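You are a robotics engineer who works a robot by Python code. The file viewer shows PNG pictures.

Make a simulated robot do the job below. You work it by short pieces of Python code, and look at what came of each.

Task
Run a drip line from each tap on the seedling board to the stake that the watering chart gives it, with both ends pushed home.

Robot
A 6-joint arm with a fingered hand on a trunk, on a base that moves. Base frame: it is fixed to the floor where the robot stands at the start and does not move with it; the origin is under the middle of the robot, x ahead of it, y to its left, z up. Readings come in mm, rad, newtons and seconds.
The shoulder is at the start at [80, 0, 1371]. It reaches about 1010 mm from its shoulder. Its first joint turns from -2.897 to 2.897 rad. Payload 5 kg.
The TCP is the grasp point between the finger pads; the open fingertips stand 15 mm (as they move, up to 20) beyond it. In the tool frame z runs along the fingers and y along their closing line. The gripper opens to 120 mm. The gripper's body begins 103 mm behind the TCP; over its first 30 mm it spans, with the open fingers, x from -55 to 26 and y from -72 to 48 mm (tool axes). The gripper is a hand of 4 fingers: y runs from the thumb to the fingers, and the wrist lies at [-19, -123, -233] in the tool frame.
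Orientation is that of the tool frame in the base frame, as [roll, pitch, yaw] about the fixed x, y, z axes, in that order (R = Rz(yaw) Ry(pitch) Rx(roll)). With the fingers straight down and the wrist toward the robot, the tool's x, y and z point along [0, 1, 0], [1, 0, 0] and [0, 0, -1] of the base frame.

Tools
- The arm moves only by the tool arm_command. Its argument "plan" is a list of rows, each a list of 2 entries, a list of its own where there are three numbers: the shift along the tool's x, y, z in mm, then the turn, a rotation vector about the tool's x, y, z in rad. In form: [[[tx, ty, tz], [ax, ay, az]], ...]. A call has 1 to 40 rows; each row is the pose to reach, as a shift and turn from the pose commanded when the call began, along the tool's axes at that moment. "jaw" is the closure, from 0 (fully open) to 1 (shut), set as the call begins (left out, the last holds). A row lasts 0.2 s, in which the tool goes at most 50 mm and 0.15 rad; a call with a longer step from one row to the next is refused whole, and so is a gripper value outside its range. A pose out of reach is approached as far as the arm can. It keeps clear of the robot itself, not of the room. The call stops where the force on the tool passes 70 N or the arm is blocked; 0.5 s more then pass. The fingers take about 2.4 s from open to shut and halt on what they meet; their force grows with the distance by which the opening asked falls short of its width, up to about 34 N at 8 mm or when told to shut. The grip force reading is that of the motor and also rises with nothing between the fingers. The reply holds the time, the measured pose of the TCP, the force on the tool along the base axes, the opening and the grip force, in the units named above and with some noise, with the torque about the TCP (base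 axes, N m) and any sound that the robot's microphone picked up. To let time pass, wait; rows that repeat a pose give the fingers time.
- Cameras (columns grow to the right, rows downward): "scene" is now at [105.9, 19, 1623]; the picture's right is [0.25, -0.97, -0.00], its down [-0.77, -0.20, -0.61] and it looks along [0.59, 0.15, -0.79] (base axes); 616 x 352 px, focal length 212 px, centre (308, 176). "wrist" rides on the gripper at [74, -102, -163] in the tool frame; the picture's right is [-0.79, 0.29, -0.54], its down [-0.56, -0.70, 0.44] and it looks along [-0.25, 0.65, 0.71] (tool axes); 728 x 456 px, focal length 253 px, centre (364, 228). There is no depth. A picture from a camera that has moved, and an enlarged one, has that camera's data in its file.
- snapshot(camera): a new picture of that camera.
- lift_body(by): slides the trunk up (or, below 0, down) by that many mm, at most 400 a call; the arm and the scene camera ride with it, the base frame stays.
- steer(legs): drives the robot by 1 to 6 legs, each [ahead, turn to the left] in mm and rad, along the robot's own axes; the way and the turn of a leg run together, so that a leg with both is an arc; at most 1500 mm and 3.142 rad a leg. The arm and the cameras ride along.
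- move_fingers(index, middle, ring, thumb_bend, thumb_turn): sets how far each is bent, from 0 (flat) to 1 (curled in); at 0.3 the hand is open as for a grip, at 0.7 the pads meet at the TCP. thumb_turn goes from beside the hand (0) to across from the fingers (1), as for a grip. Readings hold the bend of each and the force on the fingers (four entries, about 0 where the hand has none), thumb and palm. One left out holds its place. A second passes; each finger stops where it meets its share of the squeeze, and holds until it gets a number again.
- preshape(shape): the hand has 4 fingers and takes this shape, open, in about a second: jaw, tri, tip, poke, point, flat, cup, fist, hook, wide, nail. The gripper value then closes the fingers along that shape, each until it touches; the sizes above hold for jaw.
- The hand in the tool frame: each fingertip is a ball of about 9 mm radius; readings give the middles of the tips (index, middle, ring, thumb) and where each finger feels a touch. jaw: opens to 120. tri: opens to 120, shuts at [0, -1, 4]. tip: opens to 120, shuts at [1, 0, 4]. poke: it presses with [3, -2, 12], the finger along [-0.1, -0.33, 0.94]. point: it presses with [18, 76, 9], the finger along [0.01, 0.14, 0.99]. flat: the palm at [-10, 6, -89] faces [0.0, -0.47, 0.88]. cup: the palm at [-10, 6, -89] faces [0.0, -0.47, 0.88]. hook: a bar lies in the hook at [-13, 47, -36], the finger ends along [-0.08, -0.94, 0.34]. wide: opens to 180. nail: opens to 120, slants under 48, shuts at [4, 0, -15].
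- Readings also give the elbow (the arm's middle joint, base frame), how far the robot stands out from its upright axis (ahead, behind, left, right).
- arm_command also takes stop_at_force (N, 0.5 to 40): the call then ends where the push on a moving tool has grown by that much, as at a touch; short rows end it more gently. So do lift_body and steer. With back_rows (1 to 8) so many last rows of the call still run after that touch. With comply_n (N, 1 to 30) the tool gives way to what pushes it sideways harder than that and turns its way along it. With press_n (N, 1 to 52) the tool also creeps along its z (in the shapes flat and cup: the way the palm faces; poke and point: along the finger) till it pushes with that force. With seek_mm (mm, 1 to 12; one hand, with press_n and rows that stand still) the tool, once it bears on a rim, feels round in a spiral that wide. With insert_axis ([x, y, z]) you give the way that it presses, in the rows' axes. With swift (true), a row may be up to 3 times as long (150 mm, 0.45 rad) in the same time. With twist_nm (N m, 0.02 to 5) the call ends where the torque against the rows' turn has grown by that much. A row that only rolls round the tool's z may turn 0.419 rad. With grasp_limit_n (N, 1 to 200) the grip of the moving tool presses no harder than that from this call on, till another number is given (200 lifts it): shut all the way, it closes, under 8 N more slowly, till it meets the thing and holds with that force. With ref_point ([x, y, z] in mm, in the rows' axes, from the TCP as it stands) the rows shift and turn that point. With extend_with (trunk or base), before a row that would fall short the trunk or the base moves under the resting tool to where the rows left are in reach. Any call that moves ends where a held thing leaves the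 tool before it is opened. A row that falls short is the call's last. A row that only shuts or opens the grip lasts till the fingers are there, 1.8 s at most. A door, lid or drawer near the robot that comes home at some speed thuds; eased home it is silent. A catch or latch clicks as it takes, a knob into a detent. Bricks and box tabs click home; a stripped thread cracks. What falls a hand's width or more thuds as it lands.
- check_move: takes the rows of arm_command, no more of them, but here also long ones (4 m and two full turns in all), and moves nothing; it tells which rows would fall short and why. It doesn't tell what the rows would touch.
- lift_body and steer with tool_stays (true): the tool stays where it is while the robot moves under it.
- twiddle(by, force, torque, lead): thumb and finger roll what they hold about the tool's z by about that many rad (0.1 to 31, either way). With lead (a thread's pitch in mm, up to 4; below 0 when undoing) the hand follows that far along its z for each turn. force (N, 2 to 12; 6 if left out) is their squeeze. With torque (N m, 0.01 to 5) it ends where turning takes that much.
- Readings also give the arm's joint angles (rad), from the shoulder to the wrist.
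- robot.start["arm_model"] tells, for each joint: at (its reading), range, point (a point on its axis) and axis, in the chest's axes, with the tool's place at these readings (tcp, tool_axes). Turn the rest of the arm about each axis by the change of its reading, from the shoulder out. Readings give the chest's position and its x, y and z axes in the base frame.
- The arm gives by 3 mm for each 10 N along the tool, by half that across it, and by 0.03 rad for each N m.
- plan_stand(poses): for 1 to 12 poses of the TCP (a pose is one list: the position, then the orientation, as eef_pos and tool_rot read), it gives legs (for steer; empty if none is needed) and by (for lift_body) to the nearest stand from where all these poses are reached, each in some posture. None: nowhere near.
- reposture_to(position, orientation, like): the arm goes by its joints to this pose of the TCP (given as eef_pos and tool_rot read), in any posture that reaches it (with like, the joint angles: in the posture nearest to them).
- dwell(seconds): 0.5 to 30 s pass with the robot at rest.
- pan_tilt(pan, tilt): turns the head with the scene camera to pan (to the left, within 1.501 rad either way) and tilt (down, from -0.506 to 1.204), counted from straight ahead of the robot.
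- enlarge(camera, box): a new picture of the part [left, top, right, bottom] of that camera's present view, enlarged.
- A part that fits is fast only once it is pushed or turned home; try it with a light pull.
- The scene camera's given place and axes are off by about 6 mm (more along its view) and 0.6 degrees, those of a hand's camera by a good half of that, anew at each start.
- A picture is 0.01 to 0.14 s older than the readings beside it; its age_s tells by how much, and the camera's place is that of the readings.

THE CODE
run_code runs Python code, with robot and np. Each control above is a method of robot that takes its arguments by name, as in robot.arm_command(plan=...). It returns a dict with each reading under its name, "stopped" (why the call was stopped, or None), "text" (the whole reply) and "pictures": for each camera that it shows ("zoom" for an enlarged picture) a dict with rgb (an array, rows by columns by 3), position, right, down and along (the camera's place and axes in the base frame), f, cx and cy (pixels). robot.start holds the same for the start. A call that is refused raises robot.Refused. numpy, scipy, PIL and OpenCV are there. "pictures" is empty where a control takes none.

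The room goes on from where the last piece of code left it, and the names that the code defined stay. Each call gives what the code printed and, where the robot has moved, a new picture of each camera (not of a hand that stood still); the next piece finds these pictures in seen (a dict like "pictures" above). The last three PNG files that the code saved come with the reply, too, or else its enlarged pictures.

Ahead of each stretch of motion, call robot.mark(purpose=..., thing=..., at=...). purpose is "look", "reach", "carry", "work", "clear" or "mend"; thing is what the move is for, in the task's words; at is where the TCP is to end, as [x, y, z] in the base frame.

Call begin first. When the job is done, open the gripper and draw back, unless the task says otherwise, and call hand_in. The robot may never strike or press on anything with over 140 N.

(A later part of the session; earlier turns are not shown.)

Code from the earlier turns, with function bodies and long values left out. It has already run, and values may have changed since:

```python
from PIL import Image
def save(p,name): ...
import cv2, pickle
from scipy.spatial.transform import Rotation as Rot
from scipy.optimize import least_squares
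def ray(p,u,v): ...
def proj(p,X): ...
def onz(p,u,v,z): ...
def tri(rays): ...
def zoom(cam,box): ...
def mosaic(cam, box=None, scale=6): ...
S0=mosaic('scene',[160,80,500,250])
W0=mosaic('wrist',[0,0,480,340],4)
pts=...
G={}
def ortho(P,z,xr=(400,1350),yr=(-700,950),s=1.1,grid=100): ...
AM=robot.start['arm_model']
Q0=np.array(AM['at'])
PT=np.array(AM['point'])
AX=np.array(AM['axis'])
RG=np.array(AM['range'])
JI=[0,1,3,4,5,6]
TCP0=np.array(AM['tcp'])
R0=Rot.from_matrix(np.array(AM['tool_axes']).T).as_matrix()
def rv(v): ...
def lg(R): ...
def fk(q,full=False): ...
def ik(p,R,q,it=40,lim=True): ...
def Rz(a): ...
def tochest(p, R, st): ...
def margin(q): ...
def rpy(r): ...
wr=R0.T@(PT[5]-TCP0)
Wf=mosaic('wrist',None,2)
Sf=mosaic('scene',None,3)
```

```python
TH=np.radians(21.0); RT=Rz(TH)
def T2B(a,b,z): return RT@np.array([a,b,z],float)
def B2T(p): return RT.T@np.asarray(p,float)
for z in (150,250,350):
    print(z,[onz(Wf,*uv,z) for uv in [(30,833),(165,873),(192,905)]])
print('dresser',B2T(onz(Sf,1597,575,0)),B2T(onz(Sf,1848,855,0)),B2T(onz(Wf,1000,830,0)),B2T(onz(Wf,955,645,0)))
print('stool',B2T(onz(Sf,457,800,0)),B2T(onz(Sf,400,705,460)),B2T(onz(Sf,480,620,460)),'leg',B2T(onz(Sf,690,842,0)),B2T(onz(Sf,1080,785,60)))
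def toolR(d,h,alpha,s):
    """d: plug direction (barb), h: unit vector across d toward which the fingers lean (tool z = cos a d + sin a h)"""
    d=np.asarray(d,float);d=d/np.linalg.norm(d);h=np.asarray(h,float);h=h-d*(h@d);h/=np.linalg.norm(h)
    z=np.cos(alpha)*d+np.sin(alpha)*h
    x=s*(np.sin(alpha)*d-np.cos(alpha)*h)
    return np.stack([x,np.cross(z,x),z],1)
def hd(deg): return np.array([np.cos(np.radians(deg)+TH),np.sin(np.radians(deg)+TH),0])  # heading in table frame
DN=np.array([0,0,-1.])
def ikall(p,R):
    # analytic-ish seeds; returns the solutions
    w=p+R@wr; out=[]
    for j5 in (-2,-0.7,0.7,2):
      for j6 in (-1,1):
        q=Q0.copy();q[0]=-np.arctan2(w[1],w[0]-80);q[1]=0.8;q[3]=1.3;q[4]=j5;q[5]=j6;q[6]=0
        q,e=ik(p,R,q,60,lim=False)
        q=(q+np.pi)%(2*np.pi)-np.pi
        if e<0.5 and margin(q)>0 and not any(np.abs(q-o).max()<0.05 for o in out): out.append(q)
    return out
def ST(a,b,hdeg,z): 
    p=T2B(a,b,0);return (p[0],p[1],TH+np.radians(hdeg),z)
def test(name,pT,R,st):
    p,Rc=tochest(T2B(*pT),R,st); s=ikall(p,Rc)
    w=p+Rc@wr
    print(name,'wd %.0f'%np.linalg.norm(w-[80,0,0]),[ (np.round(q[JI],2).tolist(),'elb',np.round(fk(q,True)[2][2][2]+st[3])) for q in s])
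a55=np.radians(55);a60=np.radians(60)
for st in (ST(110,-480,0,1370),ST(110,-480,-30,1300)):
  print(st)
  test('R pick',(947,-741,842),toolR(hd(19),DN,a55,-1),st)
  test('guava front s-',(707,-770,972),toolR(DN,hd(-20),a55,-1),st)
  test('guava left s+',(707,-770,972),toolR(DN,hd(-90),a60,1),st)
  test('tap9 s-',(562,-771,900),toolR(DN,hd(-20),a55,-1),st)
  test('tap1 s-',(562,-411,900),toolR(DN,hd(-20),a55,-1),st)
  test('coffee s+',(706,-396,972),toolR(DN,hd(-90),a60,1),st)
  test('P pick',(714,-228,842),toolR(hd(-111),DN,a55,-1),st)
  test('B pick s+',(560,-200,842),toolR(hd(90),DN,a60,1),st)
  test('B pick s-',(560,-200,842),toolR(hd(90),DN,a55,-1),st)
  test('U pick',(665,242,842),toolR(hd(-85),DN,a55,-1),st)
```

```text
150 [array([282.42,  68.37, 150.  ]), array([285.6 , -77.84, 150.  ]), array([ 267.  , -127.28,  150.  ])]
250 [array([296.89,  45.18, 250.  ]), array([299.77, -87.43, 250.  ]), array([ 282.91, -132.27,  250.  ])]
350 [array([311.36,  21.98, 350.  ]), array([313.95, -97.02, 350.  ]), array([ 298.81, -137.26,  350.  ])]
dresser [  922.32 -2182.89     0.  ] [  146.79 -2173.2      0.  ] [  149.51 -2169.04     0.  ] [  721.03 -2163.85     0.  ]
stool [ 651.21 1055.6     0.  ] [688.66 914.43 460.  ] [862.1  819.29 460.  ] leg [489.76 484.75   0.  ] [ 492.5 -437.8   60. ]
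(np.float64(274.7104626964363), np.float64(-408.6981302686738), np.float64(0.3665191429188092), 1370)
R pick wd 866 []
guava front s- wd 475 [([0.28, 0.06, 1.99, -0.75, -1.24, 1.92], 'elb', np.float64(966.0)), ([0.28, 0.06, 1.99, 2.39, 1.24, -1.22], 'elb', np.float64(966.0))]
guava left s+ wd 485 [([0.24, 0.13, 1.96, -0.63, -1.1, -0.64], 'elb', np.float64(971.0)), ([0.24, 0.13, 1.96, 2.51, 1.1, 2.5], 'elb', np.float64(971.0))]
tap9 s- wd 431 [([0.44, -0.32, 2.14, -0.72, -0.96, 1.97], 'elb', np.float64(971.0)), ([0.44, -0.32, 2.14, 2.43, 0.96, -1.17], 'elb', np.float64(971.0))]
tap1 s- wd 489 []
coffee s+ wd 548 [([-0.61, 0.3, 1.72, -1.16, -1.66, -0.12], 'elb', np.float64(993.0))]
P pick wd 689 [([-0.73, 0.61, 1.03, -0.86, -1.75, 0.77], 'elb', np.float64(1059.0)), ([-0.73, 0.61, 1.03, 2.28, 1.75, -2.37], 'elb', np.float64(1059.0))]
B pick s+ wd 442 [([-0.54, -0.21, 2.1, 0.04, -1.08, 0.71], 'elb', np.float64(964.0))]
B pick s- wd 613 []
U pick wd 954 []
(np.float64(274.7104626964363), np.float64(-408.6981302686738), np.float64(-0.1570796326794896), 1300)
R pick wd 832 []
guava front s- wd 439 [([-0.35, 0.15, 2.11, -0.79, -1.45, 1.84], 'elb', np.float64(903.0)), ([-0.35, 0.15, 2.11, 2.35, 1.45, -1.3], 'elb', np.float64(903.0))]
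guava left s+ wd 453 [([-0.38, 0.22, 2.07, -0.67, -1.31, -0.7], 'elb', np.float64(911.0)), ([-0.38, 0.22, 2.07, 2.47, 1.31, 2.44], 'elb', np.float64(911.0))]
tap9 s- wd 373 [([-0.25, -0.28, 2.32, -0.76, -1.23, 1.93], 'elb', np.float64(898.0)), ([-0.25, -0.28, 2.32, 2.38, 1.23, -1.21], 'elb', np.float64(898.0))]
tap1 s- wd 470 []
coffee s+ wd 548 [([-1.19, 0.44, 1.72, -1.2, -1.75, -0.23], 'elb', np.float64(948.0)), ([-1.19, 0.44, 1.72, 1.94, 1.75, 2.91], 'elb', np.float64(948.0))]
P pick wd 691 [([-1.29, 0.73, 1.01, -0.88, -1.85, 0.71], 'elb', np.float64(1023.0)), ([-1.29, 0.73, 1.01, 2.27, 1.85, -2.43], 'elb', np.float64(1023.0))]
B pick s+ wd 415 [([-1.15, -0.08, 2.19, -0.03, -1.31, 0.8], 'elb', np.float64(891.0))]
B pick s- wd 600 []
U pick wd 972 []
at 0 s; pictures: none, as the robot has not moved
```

```python
def legs_end(legs,x,y,h):
    for d,t in legs:
        if abs(t)<1e-6: x+=d*np.cos(h);y+=d*np.sin(h)
        else:
            x+=d/t*(np.sin(h+t)-np.sin(h));y-=d/t*(np.cos(h+t)-np.cos(h))
        h+=t
    return x,y,h
# in the table frame
h0=-0.004-TH
def f(v):
    legs=[[0,v[0]],[v[1],0],[150,-(h0+v[0])]]
    e=legs_end(legs,*B2T([-2.6,0.5,0])[:2],h0); return [e[0]-140,e[1]+440]
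v=least_squares(f,[-1,300]).x
legs=[[0,float(v[0])],[float(v[1]),0],[150,float(-(h0+v[0]))]]
print(legs)
robot.mark(purpose='reach',thing='drip line behind the seedling board',at=list(T2B(947,-741,842)))
r=robot.preshape(shape='tip'); print(r['text'])
r=robot.steer(legs=legs); print(r['text'])
```

```text
[[0, -1.0866113654475884], [352.4063914382892, 0], [150, 1.4571305083663977]]
time_s: 0.9
eef_pos: [539.3, -254.0, 1061.4]
tool_rot: [3.135, 0.001, 1.57]
ft_force: [-0.1, 0.3, -0.9]
torque: [0.0, 0.02, 0.01]
grip_width: 116.1
gripper_force: 0.1
shape: tip
bend: [0.32, 0.9, 0.94, 0.3, 0.97]
finger forces: [0.0, 0.0, 0.0, 0.0, 0.0, 0.0]
fingertips: [[-0.7, 64.2, 4.5], [-11.7, -4.6, -49.9], [-32.3, -8.7, -63.0], [-1.4, -69.5, 1.9]]
joint angles: [0.682, 0.473, 0.0, 2.112, 0.435, -2.011, -0.379]
elbow: [251.1, -137.9, 1026.2]
trunk travel left (down, up): [-650.0, 190.0]
robot x, y, heading: [-2.6, 0.5, -0.004]
stands out: [616.0, 296.0, 338.0, 338.0]
chest position: [0.1, -0.9, 1370.4]
chest axes: [[1.0, 0.0, 0.0], [0.0, 1.0, 0.0001], [0.0, -0.0001, 1.0]]
head pan, tilt: [0.248, 0.916]
time_s: 10.8
eef_pos: [885.0, -412.5, 1060.7]
tool_rot: [3.136, 0.0, 1.927]
ft_force: [-1.7, 0.3, -0.6]
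torque: [0.02, 0.0, -0.02]
grip_width: 116.1
gripper_force: 0.1
shape: tip
bend: [0.32, 0.93, 0.95, 0.3, 0.97]
finger forces: [0.0, 0.0, 0.0, 0.0, 0.0, 0.0]
fingertips: [[-0.7, 64.2, 4.5], [-11.4, -3.8, -55.0], [-32.4, -8.1, -64.8], [-1.4, -69.5, 1.9]]
joint angles: [0.682, 0.471, 0.0, 2.11, 0.433, -2.011, -0.379]
elbow: [573.5, -405.1, 1026.6]
trunk travel left (down, up): [-650.0, 190.0]
robot x, y, heading: [291.5, -361.2, 0.36]
stands out: [616.0, 296.0, 338.0, 338.0]
chest position: [291.3, -365.0, 1371.2]
chest axes: [[0.9367, 0.3501, 0.0004], [-0.3501, 0.9367, 0.0002], [-0.0003, -0.0003, 1.0]]
head pan, tilt: [0.248, 0.916]
at 11 s; pictures: scene, wrist
```

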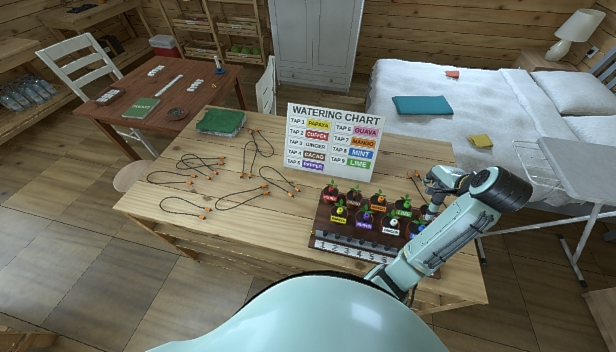

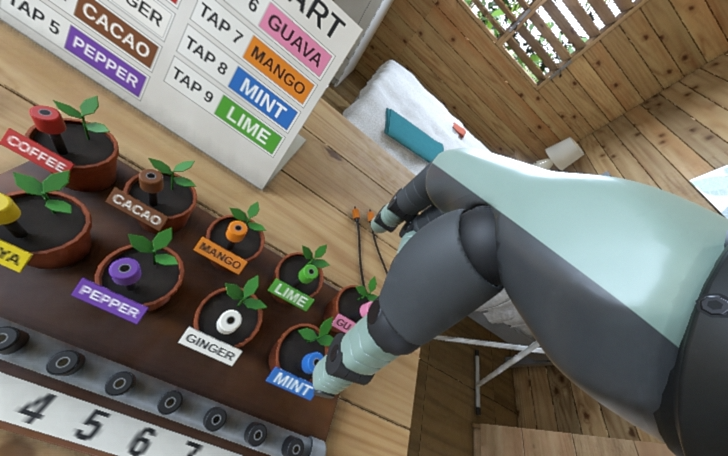

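```python
r1=r
S1=mosaic('scene',[130,95,470,285]); W1=mosaic('wrist',[0,80,420,456],4)
save(S1,'S1.png');save(W1,'W1.png')
```

```text
at 11 s; pictures: W1.png
```

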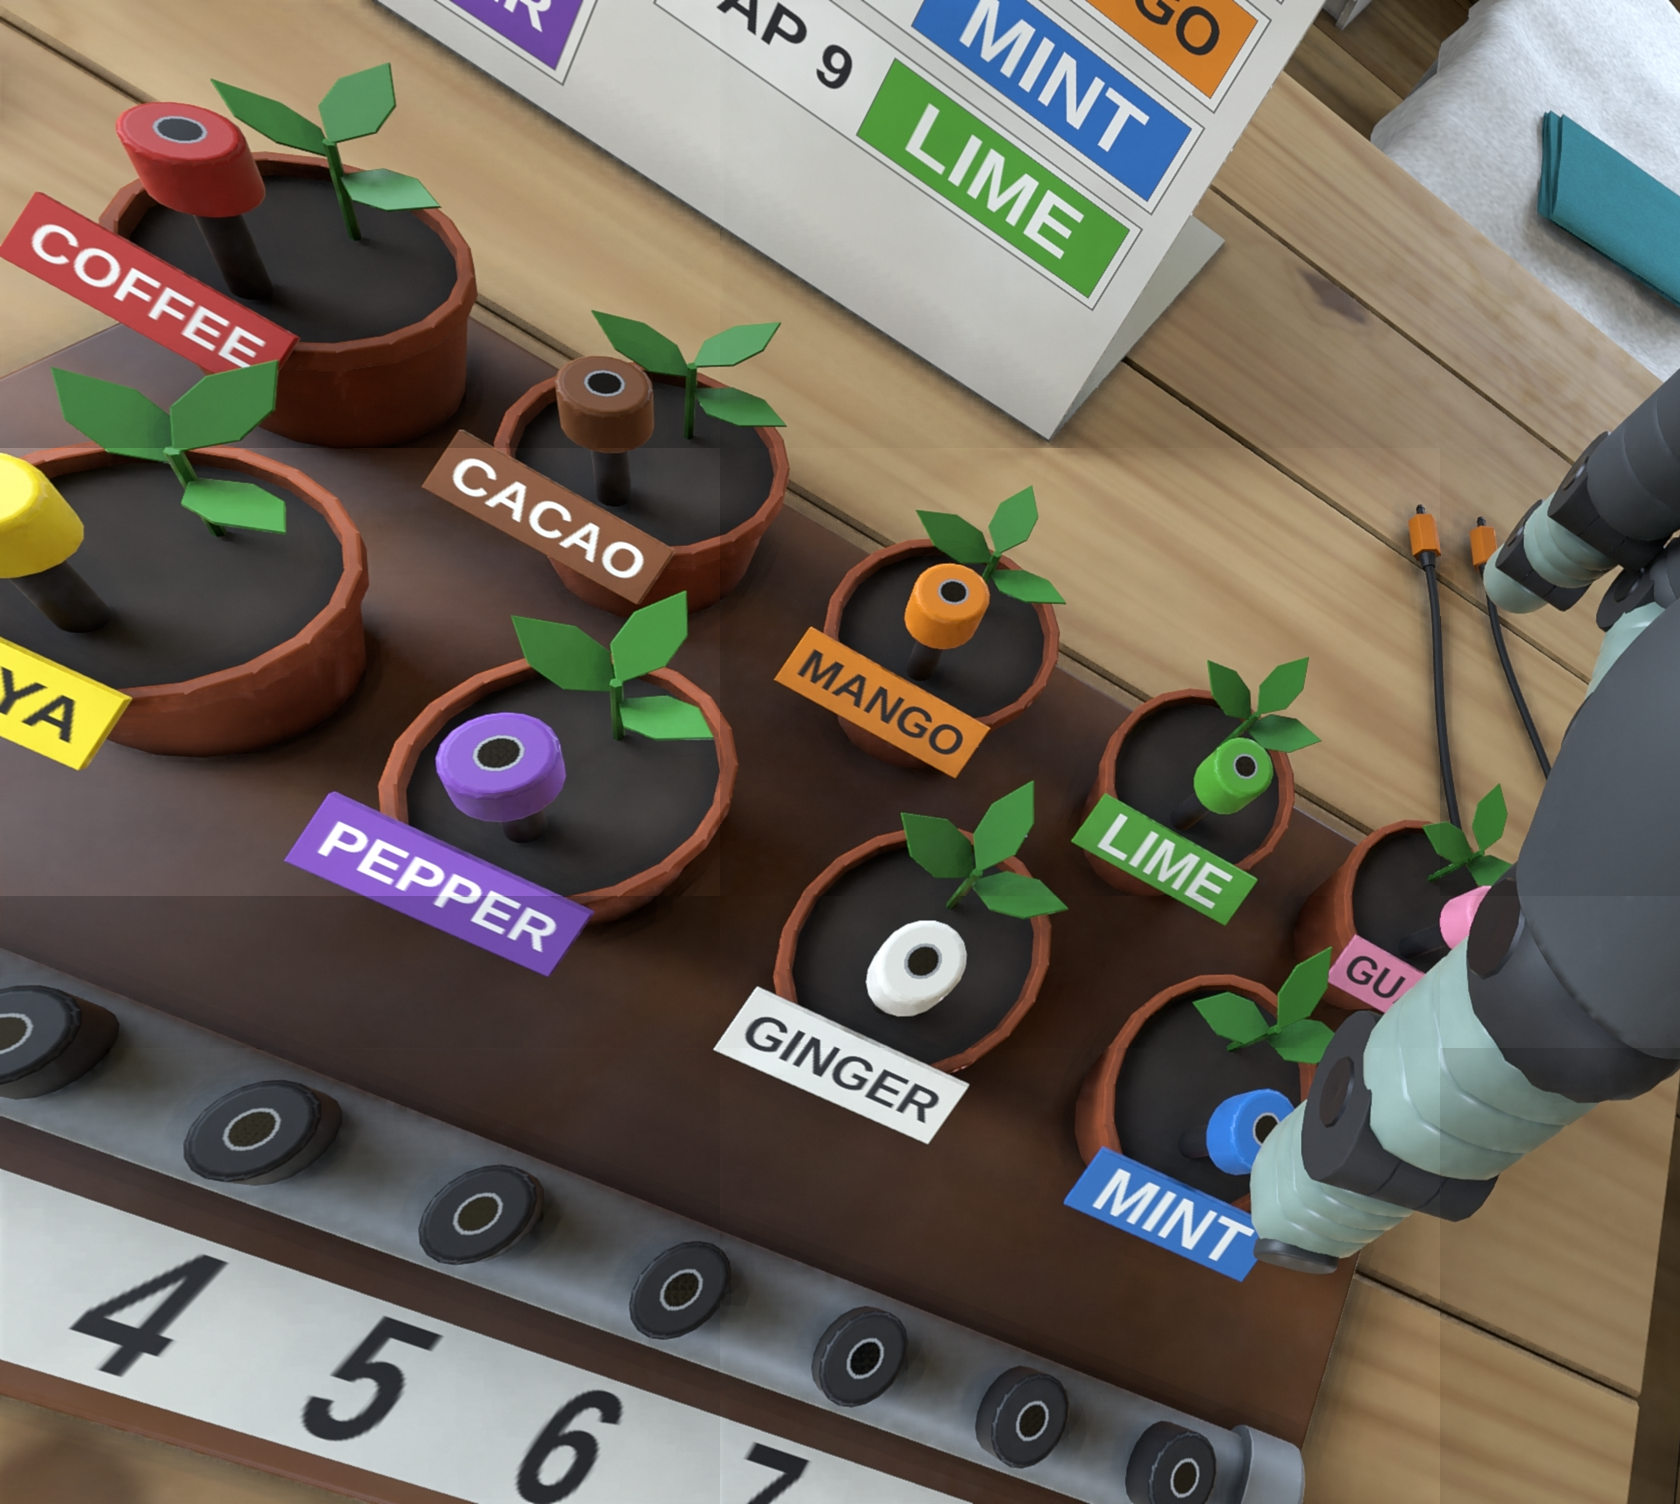

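View /workdir/runs/start0/S1.png

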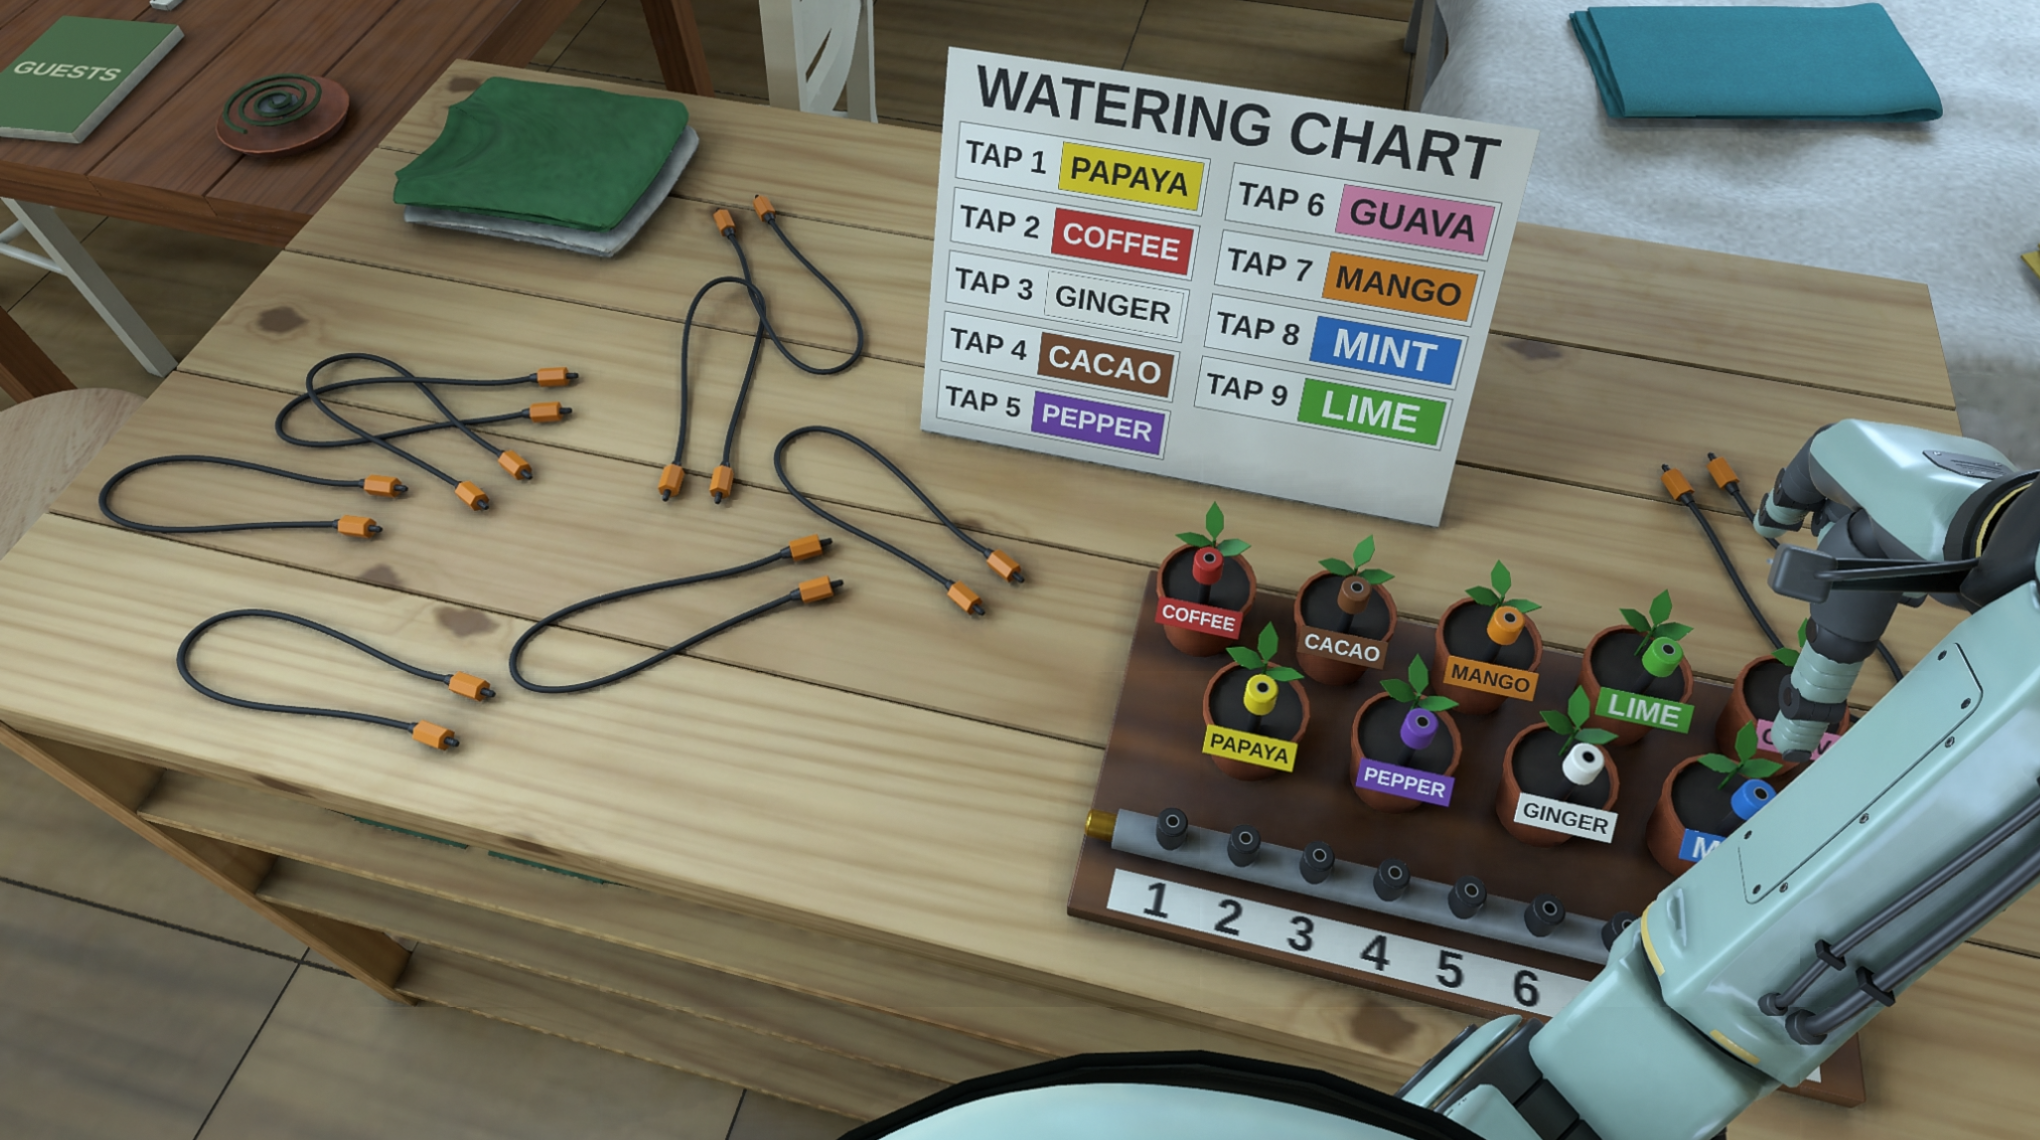

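```python
from scipy.ndimage import map_coordinates
from scipy.optimize import minimize
VIEWS={'S0':('scene',S0),'W0':('wrist',W0),'S1':('scene',S1),'W1':('wrist',W1)}
OBS=[]
for k,(a,b) in pts.items():
    OBS+= [['S0',k,np.array(a,float),1.5],['W0',k,np.array(b,float),1.5]]
for k,uv in dict(lime=(1674,401),guava=(1794,390),ginger=(1670,491),mint=(1797,479)).items(): OBS.append(['S0',k,np.array(uv,float),1.5])
OBS.append(['W0','t5',np.array((1528,977.)),1.5])
for k,uv in dict(coffee=(181,129),cacao=(604,383),mango=(953,593),lime=(1245,766),pepper=(499,753),ginger=(922,960),t4=(252,1129),t5=(478,1212),t6=(681,1290),t7=(865,1358),t8=(1031,1419),t9=(1184,1476),tipF=(1421,506),tipE=(1481,518),chartBR=(1049,439)).items(): OBS.append(['W1',k,np.array(uv,float),1.5])
for k,uv in dict(coffee=(1209,558),cacao=(1356,587),mango=(1509,618),lime=(1668,650),papaya=(1263,688),pepper=(1422,722),ginger=(1588,758),mint=(1759,793),t1=(1173,822),t2=(1245,838),t3=(1319,856),t4=(1394,873),t5=(1472,891),t6=(1550,909),tipF=(1665,466),tipE=(1711,455),chartBR=(1440,526),chartBL=(921,431),chartTR=(1538,129),bFLbot=(1068,914),bBL=(1151,573),tipA=(1022,580),tipB=(982,613),tipC=(831,541),tipD=(843,583)).items(): OBS.append(['S1',k,np.array(uv,float),1.5])
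OBS.append(['S0','chartBR',np.array((1396,388.)),1.5])
TAPS=['t%d'%i for i in range(1,10)];STK=['coffee','cacao','mango','lime','guava','papaya','pepper','ginger','mint']
def ringfit(P,uv,z,r=2.75):
    g=P['rgb'].astype(float).mean(2);X=onz(P,*uv,z);an=np.linspace(0,2*np.pi,48,endpoint=False);C=np.stack([np.cos(an),np.sin(an),0*an],1)
    def sm(c,rr):
        u=proj(P,c+rr*C)-0.5;return map_coordinates(g,[u[:,1],u[:,0]],order=1,mode='nearest')
    def cost(v):
        c=X+[v[0],v[1],0];return -np.mean(np.sqrt(np.maximum(sm(c,v[2]+0.3)-sm(c,v[2]-0.4),0)+1))
    best=min((minimize(cost,[0,0,rr],method='Nelder-Mead',options=dict(initial_simplex=np.array([0,0,rr])+np.vstack([np.zeros(3),0.3*np.eye(3)]))) for rr in (2.3,2.8)),key=lambda s:s.fun)
    return proj(P,X+[best.x[0],best.x[1],0]),best.x[2]
for o in OBS:
    if o[1] in TAPS+STK:
        uv,rr=ringfit(VIEWS[o[0]][1],o[2],890 if o[1] in TAPS else 958)
        print(o[0],o[1],uv-o[2],round(rr,2),end=' | ')
        if np.linalg.norm(uv-o[2])<3: o[2]=uv;o[3]=0.5
def fix(P,e):
    M=np.stack([P['right'],P['down'],P['along']],1)
    U,_,Vt=np.linalg.svd(M);M=U@Vt
    Q=dict(P);Q['position']=np.array(P['position'])+M@e[:3];M=M@rv(e[3:6]);Q['right'],Q['down'],Q['along']=M.T;return Q
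CE={'scene':np.zeros(6),'wrist':np.zeros(6)}
def bundle():
    global G
    names=sorted({o[1] for o in OBS});vn=list(VIEWS)
    X0=[]
    for n in names:
        rs=[ray(VIEWS[o[0]][1],*o[2]) for o in OBS if o[1]==n]
        X0.append(tri(rs)[0] if len(rs)>1 else (lambda o,d,z:o+d*(z-o[2])/d[2])(*rs[0],890 if n in TAPS else 958))
    def res(x):
        ce={'scene':x[:6],'wrist':x[6:12]};ve=x[12:12+6*len(vn)].reshape(-1,6);X=dict(zip(names,x[12+6*len(vn):].reshape(-1,3)))
        PV={v:fix(VIEWS[v][1],ce[VIEWS[v][0]]+ve[i]) for i,v in enumerate(vn)}
        out=[(proj(PV[o[0]],X[o[1]])-o[2])/o[3] for o in OBS]
        out+= [ce['scene']/[4,4,7,.007,.007,.007],ce['wrist']/[2.5,2.5,4,.004,.004,.004],(ve/[.2,.2,.2,.0005,.0005,.0005]).ravel()]
        for grp in (TAPS,STK):
            z=np.array([X[n][2] for n in grp]);out.append((z-z.mean())/0.1)
        return np.concatenate(out)
    s=least_squares(res,np.r_[np.zeros(12+6*len(vn)),np.ravel(X0)],x_scale='jac',loss='soft_l1')
    x=s.x;CE['scene']=x[:6];CE['wrist']=x[6:12];G=dict(zip(names,x[12+6*len(vn):].reshape(-1,3)))
    sd=np.sqrt(np.diag(np.linalg.inv(s.jac.T@s.jac)))
    print('\ncost',s.cost,len(s.fun));print('scene',x[:3],x[3:6]*57.3,sd[:3],'wrist',x[6:9],x[9:12]*57.3,sd[6:9])
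    for i,n in enumerate(names): print(n,B2T(G[n]),sd[12+6*len(vn)+3*i:][:3])
    return s
s=bundle()
```

```text
S0 t1 [ 0.26 -0.38] 2.95 | W0 t1 [0.31 0.83] 3.09 | S0 t2 [-0.97 -0.56] 2.83 | W0 t2 [-0.08 -0.33] 3.05 | S0 t3 [-0.54 -0.68] 2.99 | W0 t3 [1.14 0.4 ] 3.02 | S0 t4 [-0.59 -0.99] 2.71 | W0 t4 [1.37 0.35] 3.01 | S0 coffee [ 0.07 -0.52] 2.8 | W0 coffee [-0.44 -0.39] 2.95 | S0 cacao [-0.5  -0.56] 2.68 | W0 cacao [0.16 0.17] 2.94 | S0 mango [ 0.35 -0.47] 2.92 | W0 mango [1.39 0.09] 2.97 | S0 papaya [ 0.33 -0.43] 3.19 | W0 papaya [ 0.47 -1.05] 3.09 | S0 pepper [0.78 0.19] 2.94 | W0 pepper [0.22 0.17] 2.95 | S0 lime [ 1.86 -0.22] 2.91 | S0 guava [1.45 0.21] 3.17 | S0 ginger [0.54 0.34] 3.28 | S0 mint [0.41 0.16] 2.97 | W0 t5 [-0.06 -0.91] 2.98 | W1 coffee [-0.6   0.71] 3.17 | W1 cacao [0.72 0.27] 3.13 | W1 mango [ 0.63 -1.21] 3.12 | W1 lime [0.54 0.28] 3.11 | W1 pepper [-0.14  0.09] 3.18 | W1 ginger [1.25 1.07] 3.18 | W1 t4 [0.23 0.13] 3.24 | W1 t5 [0.32 1.46] 3.24 | W1 t6 [ 0.57 -0.45] 3.23 | W1 t7 [0.47 0.35] 3.22 | W1 t8 [1.43 1.82] 3.23 | W1 t9 [1.01 1.76] 3.2 | S1 coffee [ 0.49 -0.2 ] 2.95 | S1 cacao [1.05 0.21] 2.98 | S1 mango [ 0.99 -0.23] 3.1 | S1 lime [ 0.41 -0.58] 3.12 | S1 papaya [-0.21 -0.51] 3.11 | S1 pepper [ 0.61 -0.43] 2.98 | S1 ginger [ 0.57 -0.96] 3.27 | S1 mint [2.08 0.85] 3.04 | S1 t1 [-0.1 -0.8] 3.01 | S1 t2 [ 0.82 -0.01] 3.0 | S1 t3 [ 0.76 -0.91] 3.01 | S1 t4 [ 1.07 -0.41] 2.93 | S1 t5 [-0.27 -0.71] 2.93 | S1 t6 [-0.15 -0.68] 2.89 | 
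cost 11.08644199719579 222
scene [ 2.35 -9.52 -2.24] [-0.17 -0.3  -0.  ] [2.76 2.88 3.79] wrist [-1.    1.01  0.63] [0.16 0.24 0.27] [2.37 2.72 3.16]
bBL [ 774.24 -357.31  841.88] [2.97 1.99 4.21]
bFLbot [ 518.65 -357.    824.17] [2.71 2.25 4.4 ]
cacao [ 722.6  -496.07  950.29] [2.15 2.13 3.29]
chartBL [ 876.21 -143.65  828.47] [2.7  2.25 4.17]
chartBR [ 875.11 -563.66  831.5 ] [2.53 2.28 3.96]
chartTR [1026.07 -563.01 1089.38] [3.66 2.12 3.57]
coffee [ 722.58 -401.14  950.3 ] [2.02 1.95 3.29]
ginger [ 637.68 -638.48  950.29] [2.52 2.52 3.29]
guava [ 722.57 -780.88  950.29] [2.75 2.8  3.29]
lime [ 722.59 -685.89  950.3 ] [2.48 2.54 3.29]
mango [ 722.6  -591.    950.29] [2.31 2.32 3.29]
mint [ 637.65 -733.32  950.3 ] [2.71 2.76 3.29]
papaya [ 637.63 -448.62  950.29] [2.24 2.15 3.29]
pepper [ 637.68 -543.58  950.29] [2.37 2.32 3.28]
t1 [ 568.73 -411.12  887.32] [2.34 2.19 3.3 ]
t2 [ 568.75 -456.13  887.32] [2.4  2.27 3.3 ]
t3 [ 568.73 -501.09  887.32] [2.46 2.35 3.3 ]
t4 [ 568.74 -546.05  887.32] [2.51 2.44 3.3 ]
t5 [ 568.78 -591.02  887.32] [2.58 2.53 3.3 ]
t6 [ 568.79 -635.97  887.32] [2.64 2.63 3.3 ]
t7 [ 568.8  -680.93  887.32] [2.71 2.73 3.3 ]
t8 [ 568.81 -725.84  887.32] [2.79 2.84 3.3 ]
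t9 [ 568.84 -770.78  887.32] [2.86 2.96 3.3 ]
tipA [ 751.2  -264.77  832.23] [2.67 2.   4.18]
tipB [ 714.73 -244.26  834.03] [2.55 2.02 4.11]
tipC [ 749.35 -113.66  833.75] [2.15 2.07 3.92]
tipD [ 714.56 -135.62  835.27] [2.17 2.05 3.91]
tipE [ 994.82 -768.52  836.29] [3.81 2.66 4.27]
tipF [ 976.01 -733.51  834.16] [3.42 2.57 4.13]
at 11 s; pictures: none, as the robot has not moved
```

```python
def cam(P,kind): return fix(P,CE[kind])
def omask(rgb):
    hsv=cv2.cvtColor(rgb,cv2.COLOR_RGB2HSV).astype(int)
    return ((hsv[...,0]>=6)&(hsv[...,0]<=19)&(hsv[...,1]>150)&(hsv[...,2]>70)).astype(np.uint8)
def crop(P,c,half,scale=1):
    x0,y0=int(c[0]-half),int(c[1]-half);Q=dict(P)
    M=np.array([[scale,0,-x0*scale+0.5*(scale-1)],[0,scale,-y0*scale+0.5*(scale-1)]],float)
    Q['rgb']=cv2.warpAffine(P['rgb'],M,(int(2*half*scale),)*2,flags=cv2.INTER_CUBIC)
    Q['f']=P['f']*scale;Q['cx']=(P['cx']-x0)*scale;Q['cy']=(P['cy']-y0)*scale;return Q
W0c=cam(W0,'wrist');S1c=cam(S1,'scene');W1c=cam(W1,'wrist');S0c=cam(S0,'scene')
cs=[crop(W0c,c,90,4) for c in [(345,305),(745,495),(65,100)]]
Image.fromarray(np.hstack([c['rgb'] for c in cs])[:,:2040]).save('a.png')
```

```text
at 11 s; pictures: none, as the robot has not moved
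```

View /workdir/runs/start0/a.png

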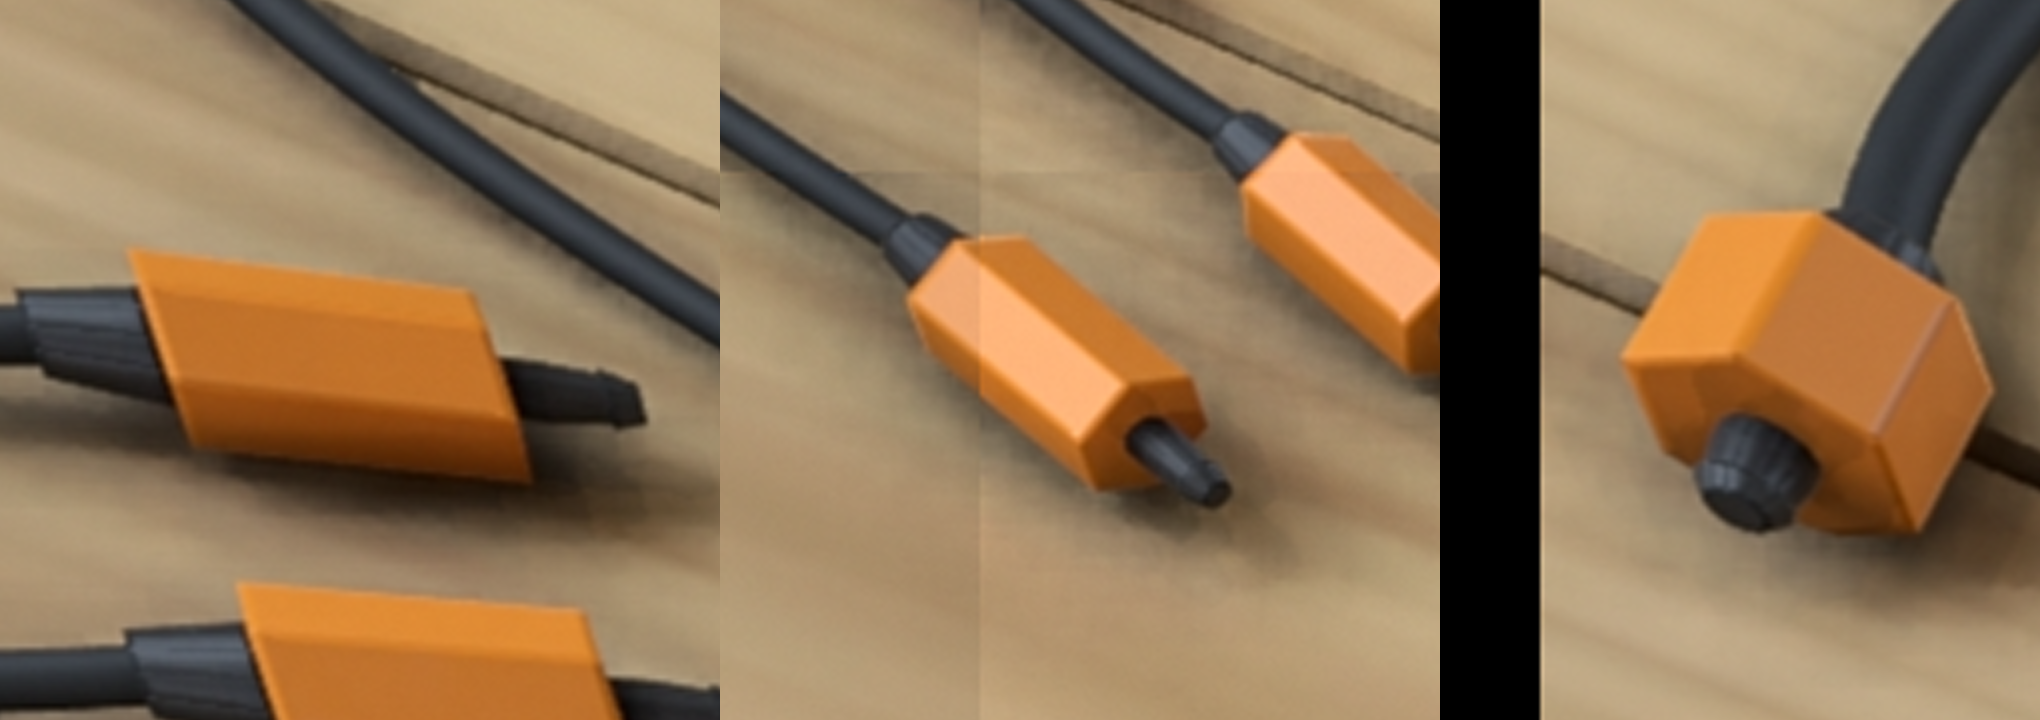

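```python
from scipy.spatial import ConvexHull
PD=dict(R=9.0,L=24.,Lb=10.)
def frame(d,up=np.array([0,0,1.])):
    d=d/np.linalg.norm(d);u=up-d*(up@d)
    if np.linalg.norm(u)<0.2: u=np.array([1.,0,0])-d*d[0]
    u/=np.linalg.norm(u);return d,u,np.cross(d,u)
def hexv(c,d,roll,R,L,up=np.array([0,0,1.])):
    d,u,v=frame(d,up);a=roll+np.arange(6)*np.pi/3
    ring=R*(np.outer(np.cos(a),u)+np.outer(np.sin(a),v))
    return np.vstack([c+ring+d*L/2,c+ring-d*L/2])
def sdist(poly,p):
    h=ConvexHull(poly);return (p@h.equations[:,:2].T+h.equations[:,2]).max(1)
def contour(P,c,rad=22):
    uv=proj(P,c);s=P['f']/((c-P['position'])@P['along']);h=int(rad*s*1.6)
    x0,y0=max(0,int(uv[0]-h)),max(0,int(uv[1]-h));sub=P['rgb'][y0:int(uv[1]+h),x0:int(uv[0]+h)]
    f=sub.astype(float);m=omask(sub)|((f[...,0]>200)&(f[...,0]-f[...,1]>55)&(f[...,1]>f[...,2])).astype(np.uint8)
    m=cv2.morphologyEx(m,cv2.MORPH_OPEN,np.ones((3,3),np.uint8))
    n,lab,st,ce=cv2.connectedComponentsWithStats(m)
    ok=[i for i in range(1,n) if st[i,4]>20*s*s]
    i=min(ok,key=lambda i:np.linalg.norm(ce[i]+[x0,y0]-uv))
    cs_,_=cv2.findContours((lab==i).astype(np.uint8),cv2.RETR_EXTERNAL,cv2.CHAIN_APPROX_NONE)
    return max(cs_,key=len)[:,0].astype(float)+[x0+.5,y0+.5],s
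def dirv(y,p): return np.array([np.cos(y)*np.cos(p),np.sin(y)*np.cos(p),np.sin(p)])
def drawplug(P,im,c,d,roll,up=np.array([0,0,1.]),col=(0,255,0)):
    V=proj(P,hexv(c,d,roll,PD['R'],PD['L'],up))-.5;V=(V*16).astype(int)
    for i in range(6):
        for a,b in ((i,(i+1)%6),(6+i,6+(i+1)%6),(i,i+6)): cv2.line(im,tuple(V[a]),tuple(V[b]),col,1,cv2.LINE_AA,4)
    t=((proj(P,np.array([c+d*PD['L']/2,c+d*(PD['L']/2+PD['Lb'])]))-.5)*16).astype(int);cv2.line(im,tuple(t[0]),tuple(t[1]),(255,0,0),1,cv2.LINE_AA,4);cv2.circle(im,tuple(t[1]),40,(255,0,0),1,cv2.LINE_AA,4)
ims=[]
for nm,yaw in (('tipA',-95),('tipB',-92),('tipC',-30),('tipD',-35)):
    d=dirv(np.radians(yaw),0);c=G[nm]-22*d
    Vs=[W0c,S0c,S1c];C=[contour(P,c) for P in Vs]
    def res(x):
        V=hexv(x[:3],dirv(x[3],x[4]),x[5],x[6],x[7]);return np.concatenate([(sdist(proj(P,V),cc)+0.5)/s for P,(cc,s) in zip(Vs,C)])
    sol=min((least_squares(res,np.r_[c,np.radians(yaw),0,r0,9,24],loss='cauchy',f_scale=0.3) for r0 in (0,0.26,0.52,0.78)),key=lambda s:s.cost);x=sol.x
    print(nm,x[:3],np.degrees(x[3:6]),x[6:],sol.cost,'tip',(G[nm]-x[:3])@dirv(x[3],x[4]))
    PD.update(R=x[6],L=x[7])
    Q=crop(W0c,proj(W0c,x[:3]),80,3);drawplug(Q,Q['rgb'],x[:3],dirv(x[3],x[4]),x[5]);ims.append(Q['rgb'])
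Image.fromarray(np.hstack(ims)).save('a.png')
```

```text
tipA [798.23  41.2  831.92] [-97.1   -1.76  69.51] [ 7.86 21.77] 17.411605405409937 tip 19.263170188966864
tipB [758.65  47.75 832.51] [-97.57  -1.3   18.22] [ 7.92 21.35] 18.981121738972522 tip 19.944118128191487
tipC [725.11 175.2  832.45] [-35.79   0.28  72.62] [ 7.83 22.18] 9.68983340684623 tip 19.799709355792885
tipD [700.69 142.89 833.15] [-37.     2.    35.73] [ 8.47 22.33] 9.677279951968785 tip 20.13628526892216
at 11 s; pictures: a.png
```

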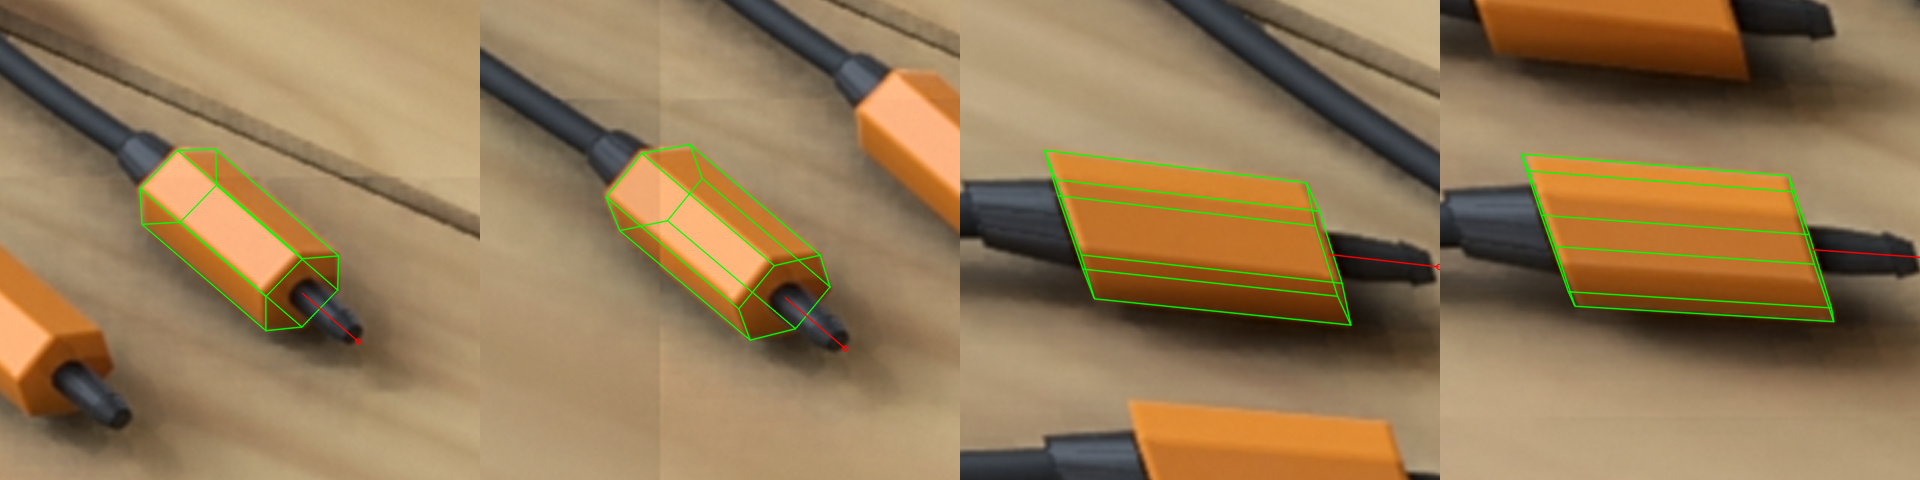

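```python
PD.update(R=8.0,L=22.,Lb=9.)
ZT=824.7; ZB=842.
SOCK={}
def setsock():
    t5=np.mean([B2T(G[k]) for k in TAPS],0); zs=np.mean([G[k][2] for k in STK])
    for k in TAPS+STK: SOCK[k]=G[k].copy()
setsock()
last=r1; PLUGGED=[]
def pose(r=None):
    r=r or last; return np.array(r['eef_pos'],float),rpy(r['tool_rot'])
def stand(r=None):
    r=r or last; c=r['chest position'];ax=r['chest axes'];return (c[0],c[1],np.arctan2(ax[0][1],ax[0][0]),c[2])
def brief(r):
    p,R=pose(r)
    print('t',r['time_s'],'T',B2T(p),'F',r['ft_force'],'Tq',r['torque'],'w',r['grip_width'],'gf',r['gripper_force'],'ff',r['finger forces'],'tips',r['fingertips'][0],r['fingertips'][3],'q',r['joint angles'],'stop:',r['stopped'])
    known=('time_s','eef_pos','tool_rot','ft_force','torque','grip_width','gripper_force','shape','bend','finger forces','fingertips','joint angles','elbow','trunk travel','robot x','stands out','chest','head pan')
    for l in r['text'].split('\n'):
        if not l.startswith(known): print('   >',l)
def seg(a,b,r0,r1_,n): return [(*(np.array(a)+(np.array(b)-np.array(a))*t),r0+(r1_-r0)*t) for t in np.linspace(0,1,n)]
def handspheres(w=20):
    S=seg((0,w/2+9,5),(4,w/2+22,-12),9,10,3)+seg((4,w/2+22,-12),(10,52,-38),10,11,3)+seg((10,52,-38),(14,36,-78),11,14,4)
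    S+=seg((0,-w/2-9,4),(2,-w/2-28,-30),9,11,4)+seg((2,-w/2-28,-30),(8,-45,-95),12,18,5)
    for x in (-12,-35): S+=seg((x,22,-27),(x,34,-75),10.5,12,4)+seg((x,22,-27),(x,-5,-50),10.5,9,3)
    for x in (-42,-15,10): S+=seg((x,28,-85),(x,-40,-140),18,22,5)
    S+=seg((-19,-50,-140),(-19,-123,-233),42,55,5)+seg((78,-108,-170),(10,-100,-200),22,10,4)
    return np.array(S)
def obstacles(X,r):
    # X in base frame; signed clearances to the fixed things
    T=X@RT;a,b,z=T.T;out={}
    def box(a0,a1,b0,b1,z0,z1):
        q=np.stack([np.maximum(a0-a,a-a1),np.maximum(b0-b,b-b1),np.maximum(z0-z,z-z1)],1)
        return np.linalg.norm(np.maximum(q,0),axis=1)+np.minimum(q.max(1),0)-r
    def cyl(c,R,z1):
        q=np.stack([np.hypot(a-c[0],b-c[1])-R,z-z1],1);return np.linalg.norm(np.maximum(q,0),axis=1)+np.minimum(q.max(1),0)-r
    out['table']=box(475,1260,-985,505,0,ZT);out['board']=box(518,775,-826,-357,0,ZB);out['pipe']=box(557,581,-800,-362,0,866)
    out['shirt']=box(985,1240,190,470,0,870)
    s=np.clip((z-ZT)/265,0,1);out['chart']=box(875+150*s,1100,-565,-143,0,1092)
    for k in TAPS+STK:
        c=B2T(SOCK[k]);out[k]=cyl(c,10.5,c[2]+(30 if k in PLUGGED else 0))
        if k in STK: out['pot '+k]=cyl(c+[10,0,0],38,915);out['leaf '+k]=cyl(c+[28,0,0],18,952)
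    return {k:v.min() for k,v in out.items()}
def clear(p,R,q=None,st=None,w=20):
    S=handspheres(w);X=p+S[:,:3]@R.T;rr=S[:,3]
    if q is not None:
        P=fk(q,True)[2];Rc=Rz(st[2]);o=np.array([st[0],st[1],st[3]]);P=P@Rc.T+o
        A=np.array(seg(P[4],P[2],52,55,8)+seg(P[2],P[1],55,60,8));X=np.vstack([X,A[:,:3]]);rr=np.r_[rr,A[:,3]]
    return obstacles(X,rr)
def smoothpath(wps,vmax=45,wmax=0.13,blend=0.35,acc=3):
    """wps: [(p,R),...] with the start first. Rounded corners, eased ends; one pose a row."""
    L=[max(np.linalg.norm(b[0]-a[0])/vmax,np.linalg.norm(lg(a[1].T@b[1]))/wmax,1e-3) for a,b in zip(wps,wps[1:])]
    U=np.r_[0,np.cumsum(L)]
    def lin(a,b,t): return (a[0]+(b[0]-a[0])*t,a[1]@rv(lg(a[1].T@b[1])*t))
    def raw(u):
        i=min(np.searchsorted(U,u,'right')-1,len(L)-1);return lin(wps[i],wps[i+1],(u-U[i])/L[i])
    def at(u):
        for i in range(1,len(L)):
            h0,h1=blend*L[i-1],blend*L[i];h0,h1=min(h0,2*h1),min(h1,2*h0)
            if U[i]-h0<u<U[i]+h1:
                t=(u-U[i]+h0)/(h0+h1);A=raw(U[i]-h0);B=raw(U[i]+h1);return lin(lin(A,wps[i],t),lin(wps[i],B,t),t)
        return raw(u)
    n=max(1,int(np.ceil(U[-1])))
    while True:
        v=np.minimum(1,np.minimum(np.arange(1,n+1),np.arange(n,0,-1))/acc)
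        if v.sum()>=U[-1]:
            out=[at(u) for u in np.cumsum(v)/v.sum()*U[-1]];prev=[wps[0]]+out[:-1]
            if all(np.linalg.norm(a[0]-b[0])<49.5 and np.linalg.norm(lg(a[1].T@b[1]))<0.148 for a,b in zip(prev,out)): return out
        n+=1
def simulate(path,q=None,st=None,w=20,show=True,ignore=()):
    q=np.array(last['joint angles']) if q is None else q;st=st or stand();worst={};emax=0;mm=9;dq=0;s6=9;wd=0
    for i,(p,R) in enumerate(path):
        pc,Rc=tochest(p,R,st);q2,e=ik(pc,Rc,q);dq=max(dq,np.abs(q2-q).max());q=q2;emax=max(emax,e);mm=min(mm,margin(q));s6=min(s6,abs(q[5]));wd=max(wd,np.linalg.norm(pc+Rc@wr-[80,0,0]))
        for k,v in clear(p,R,q,st,w).items():
            if k not in ignore and v<worst.get(k,(1e9,))[0]: worst[k]=(round(float(v)),i)
    if show: print('rows',len(path),'ikerr %.1f margin %.2f dq %.2f min|j6| %.2f wd %.0f'%(emax,mm,dq,s6,wd),'qend',q[JI],sorted(worst.items(),key=lambda t:t[1])[:4])
    return q,emax,mm,worst
def rows(path,base=None):
    p0,R0_=base or pose();return [[(R0_.T@(p-p0)).round(3).tolist(),lg(R0_.T@R).round(5).tolist()] for p,R in path]
def run(path,quiet=False,**kw):
    global last
    assert len(path)<=40,len(path)
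    last=robot.arm_command(plan=rows(path),**kw)
    if not quiet:
        brief(last);p,R=pose();print('   miss',B2T(p-path[-1][0]),np.degrees(lg(R@path[-1][1].T)))
    return last
UP=np.array([0,0,1.])
PINCH=np.array([0.5,0,6.])
def pickpose(c,d,beta,s,lift=0):
    d=np.array([d[0],d[1],0.]);R=toolR(d,DN,np.radians(90-beta),s)
    return np.array([c[0],c[1],ZT+9.5+lift])-R@PINCH,R
cA=np.array([758.65,47.75,832.5]);dA=dirv(np.radians(-97.5),0)
pp,Rp=pickpose(cA,dA,40,-1,45)
p0,Rc0=pose()
path=smoothpath([(p0,Rc0),(T2B(690,-330,1050),Rp),(pp+[0,0,60],Rp),(pp,Rp)])
simulate(path,w=60);print(robot.check_move(plan=rows(path))['text'])
```

```text
rows 16 ikerr 50.3 margin 0.00 dq 0.23 min|j6| 1.93 wd 678 qend [-0.72  0.62  1.1  -0.92 -1.93  0.72] [('table', (47, 15)), ('leaf coffee', (79, 9)), ('coffee', (81, 8)), ('leaf cacao', (88, 5))]
would fall short: row 2, 3, 4, 5, 6, 7, 8, 9, 10, 11, 12, 13 (row 2: joint 5 at its end (1 is at the shoulder); short by 19.0 mm and 0.035 rad; another posture of the arm reaches the last pose; with extend_with the robot looks for a place from which the rows are in reach)
fingertips at the last pose, as now bent (base frame): [[823.0, 40.0, 880.0], [759.0, 78.0, 934.0], [753.0, 69.0, 955.0], [690.0, 59.0, 882.0]]
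at 11 s; pictures: scene, wrist
```

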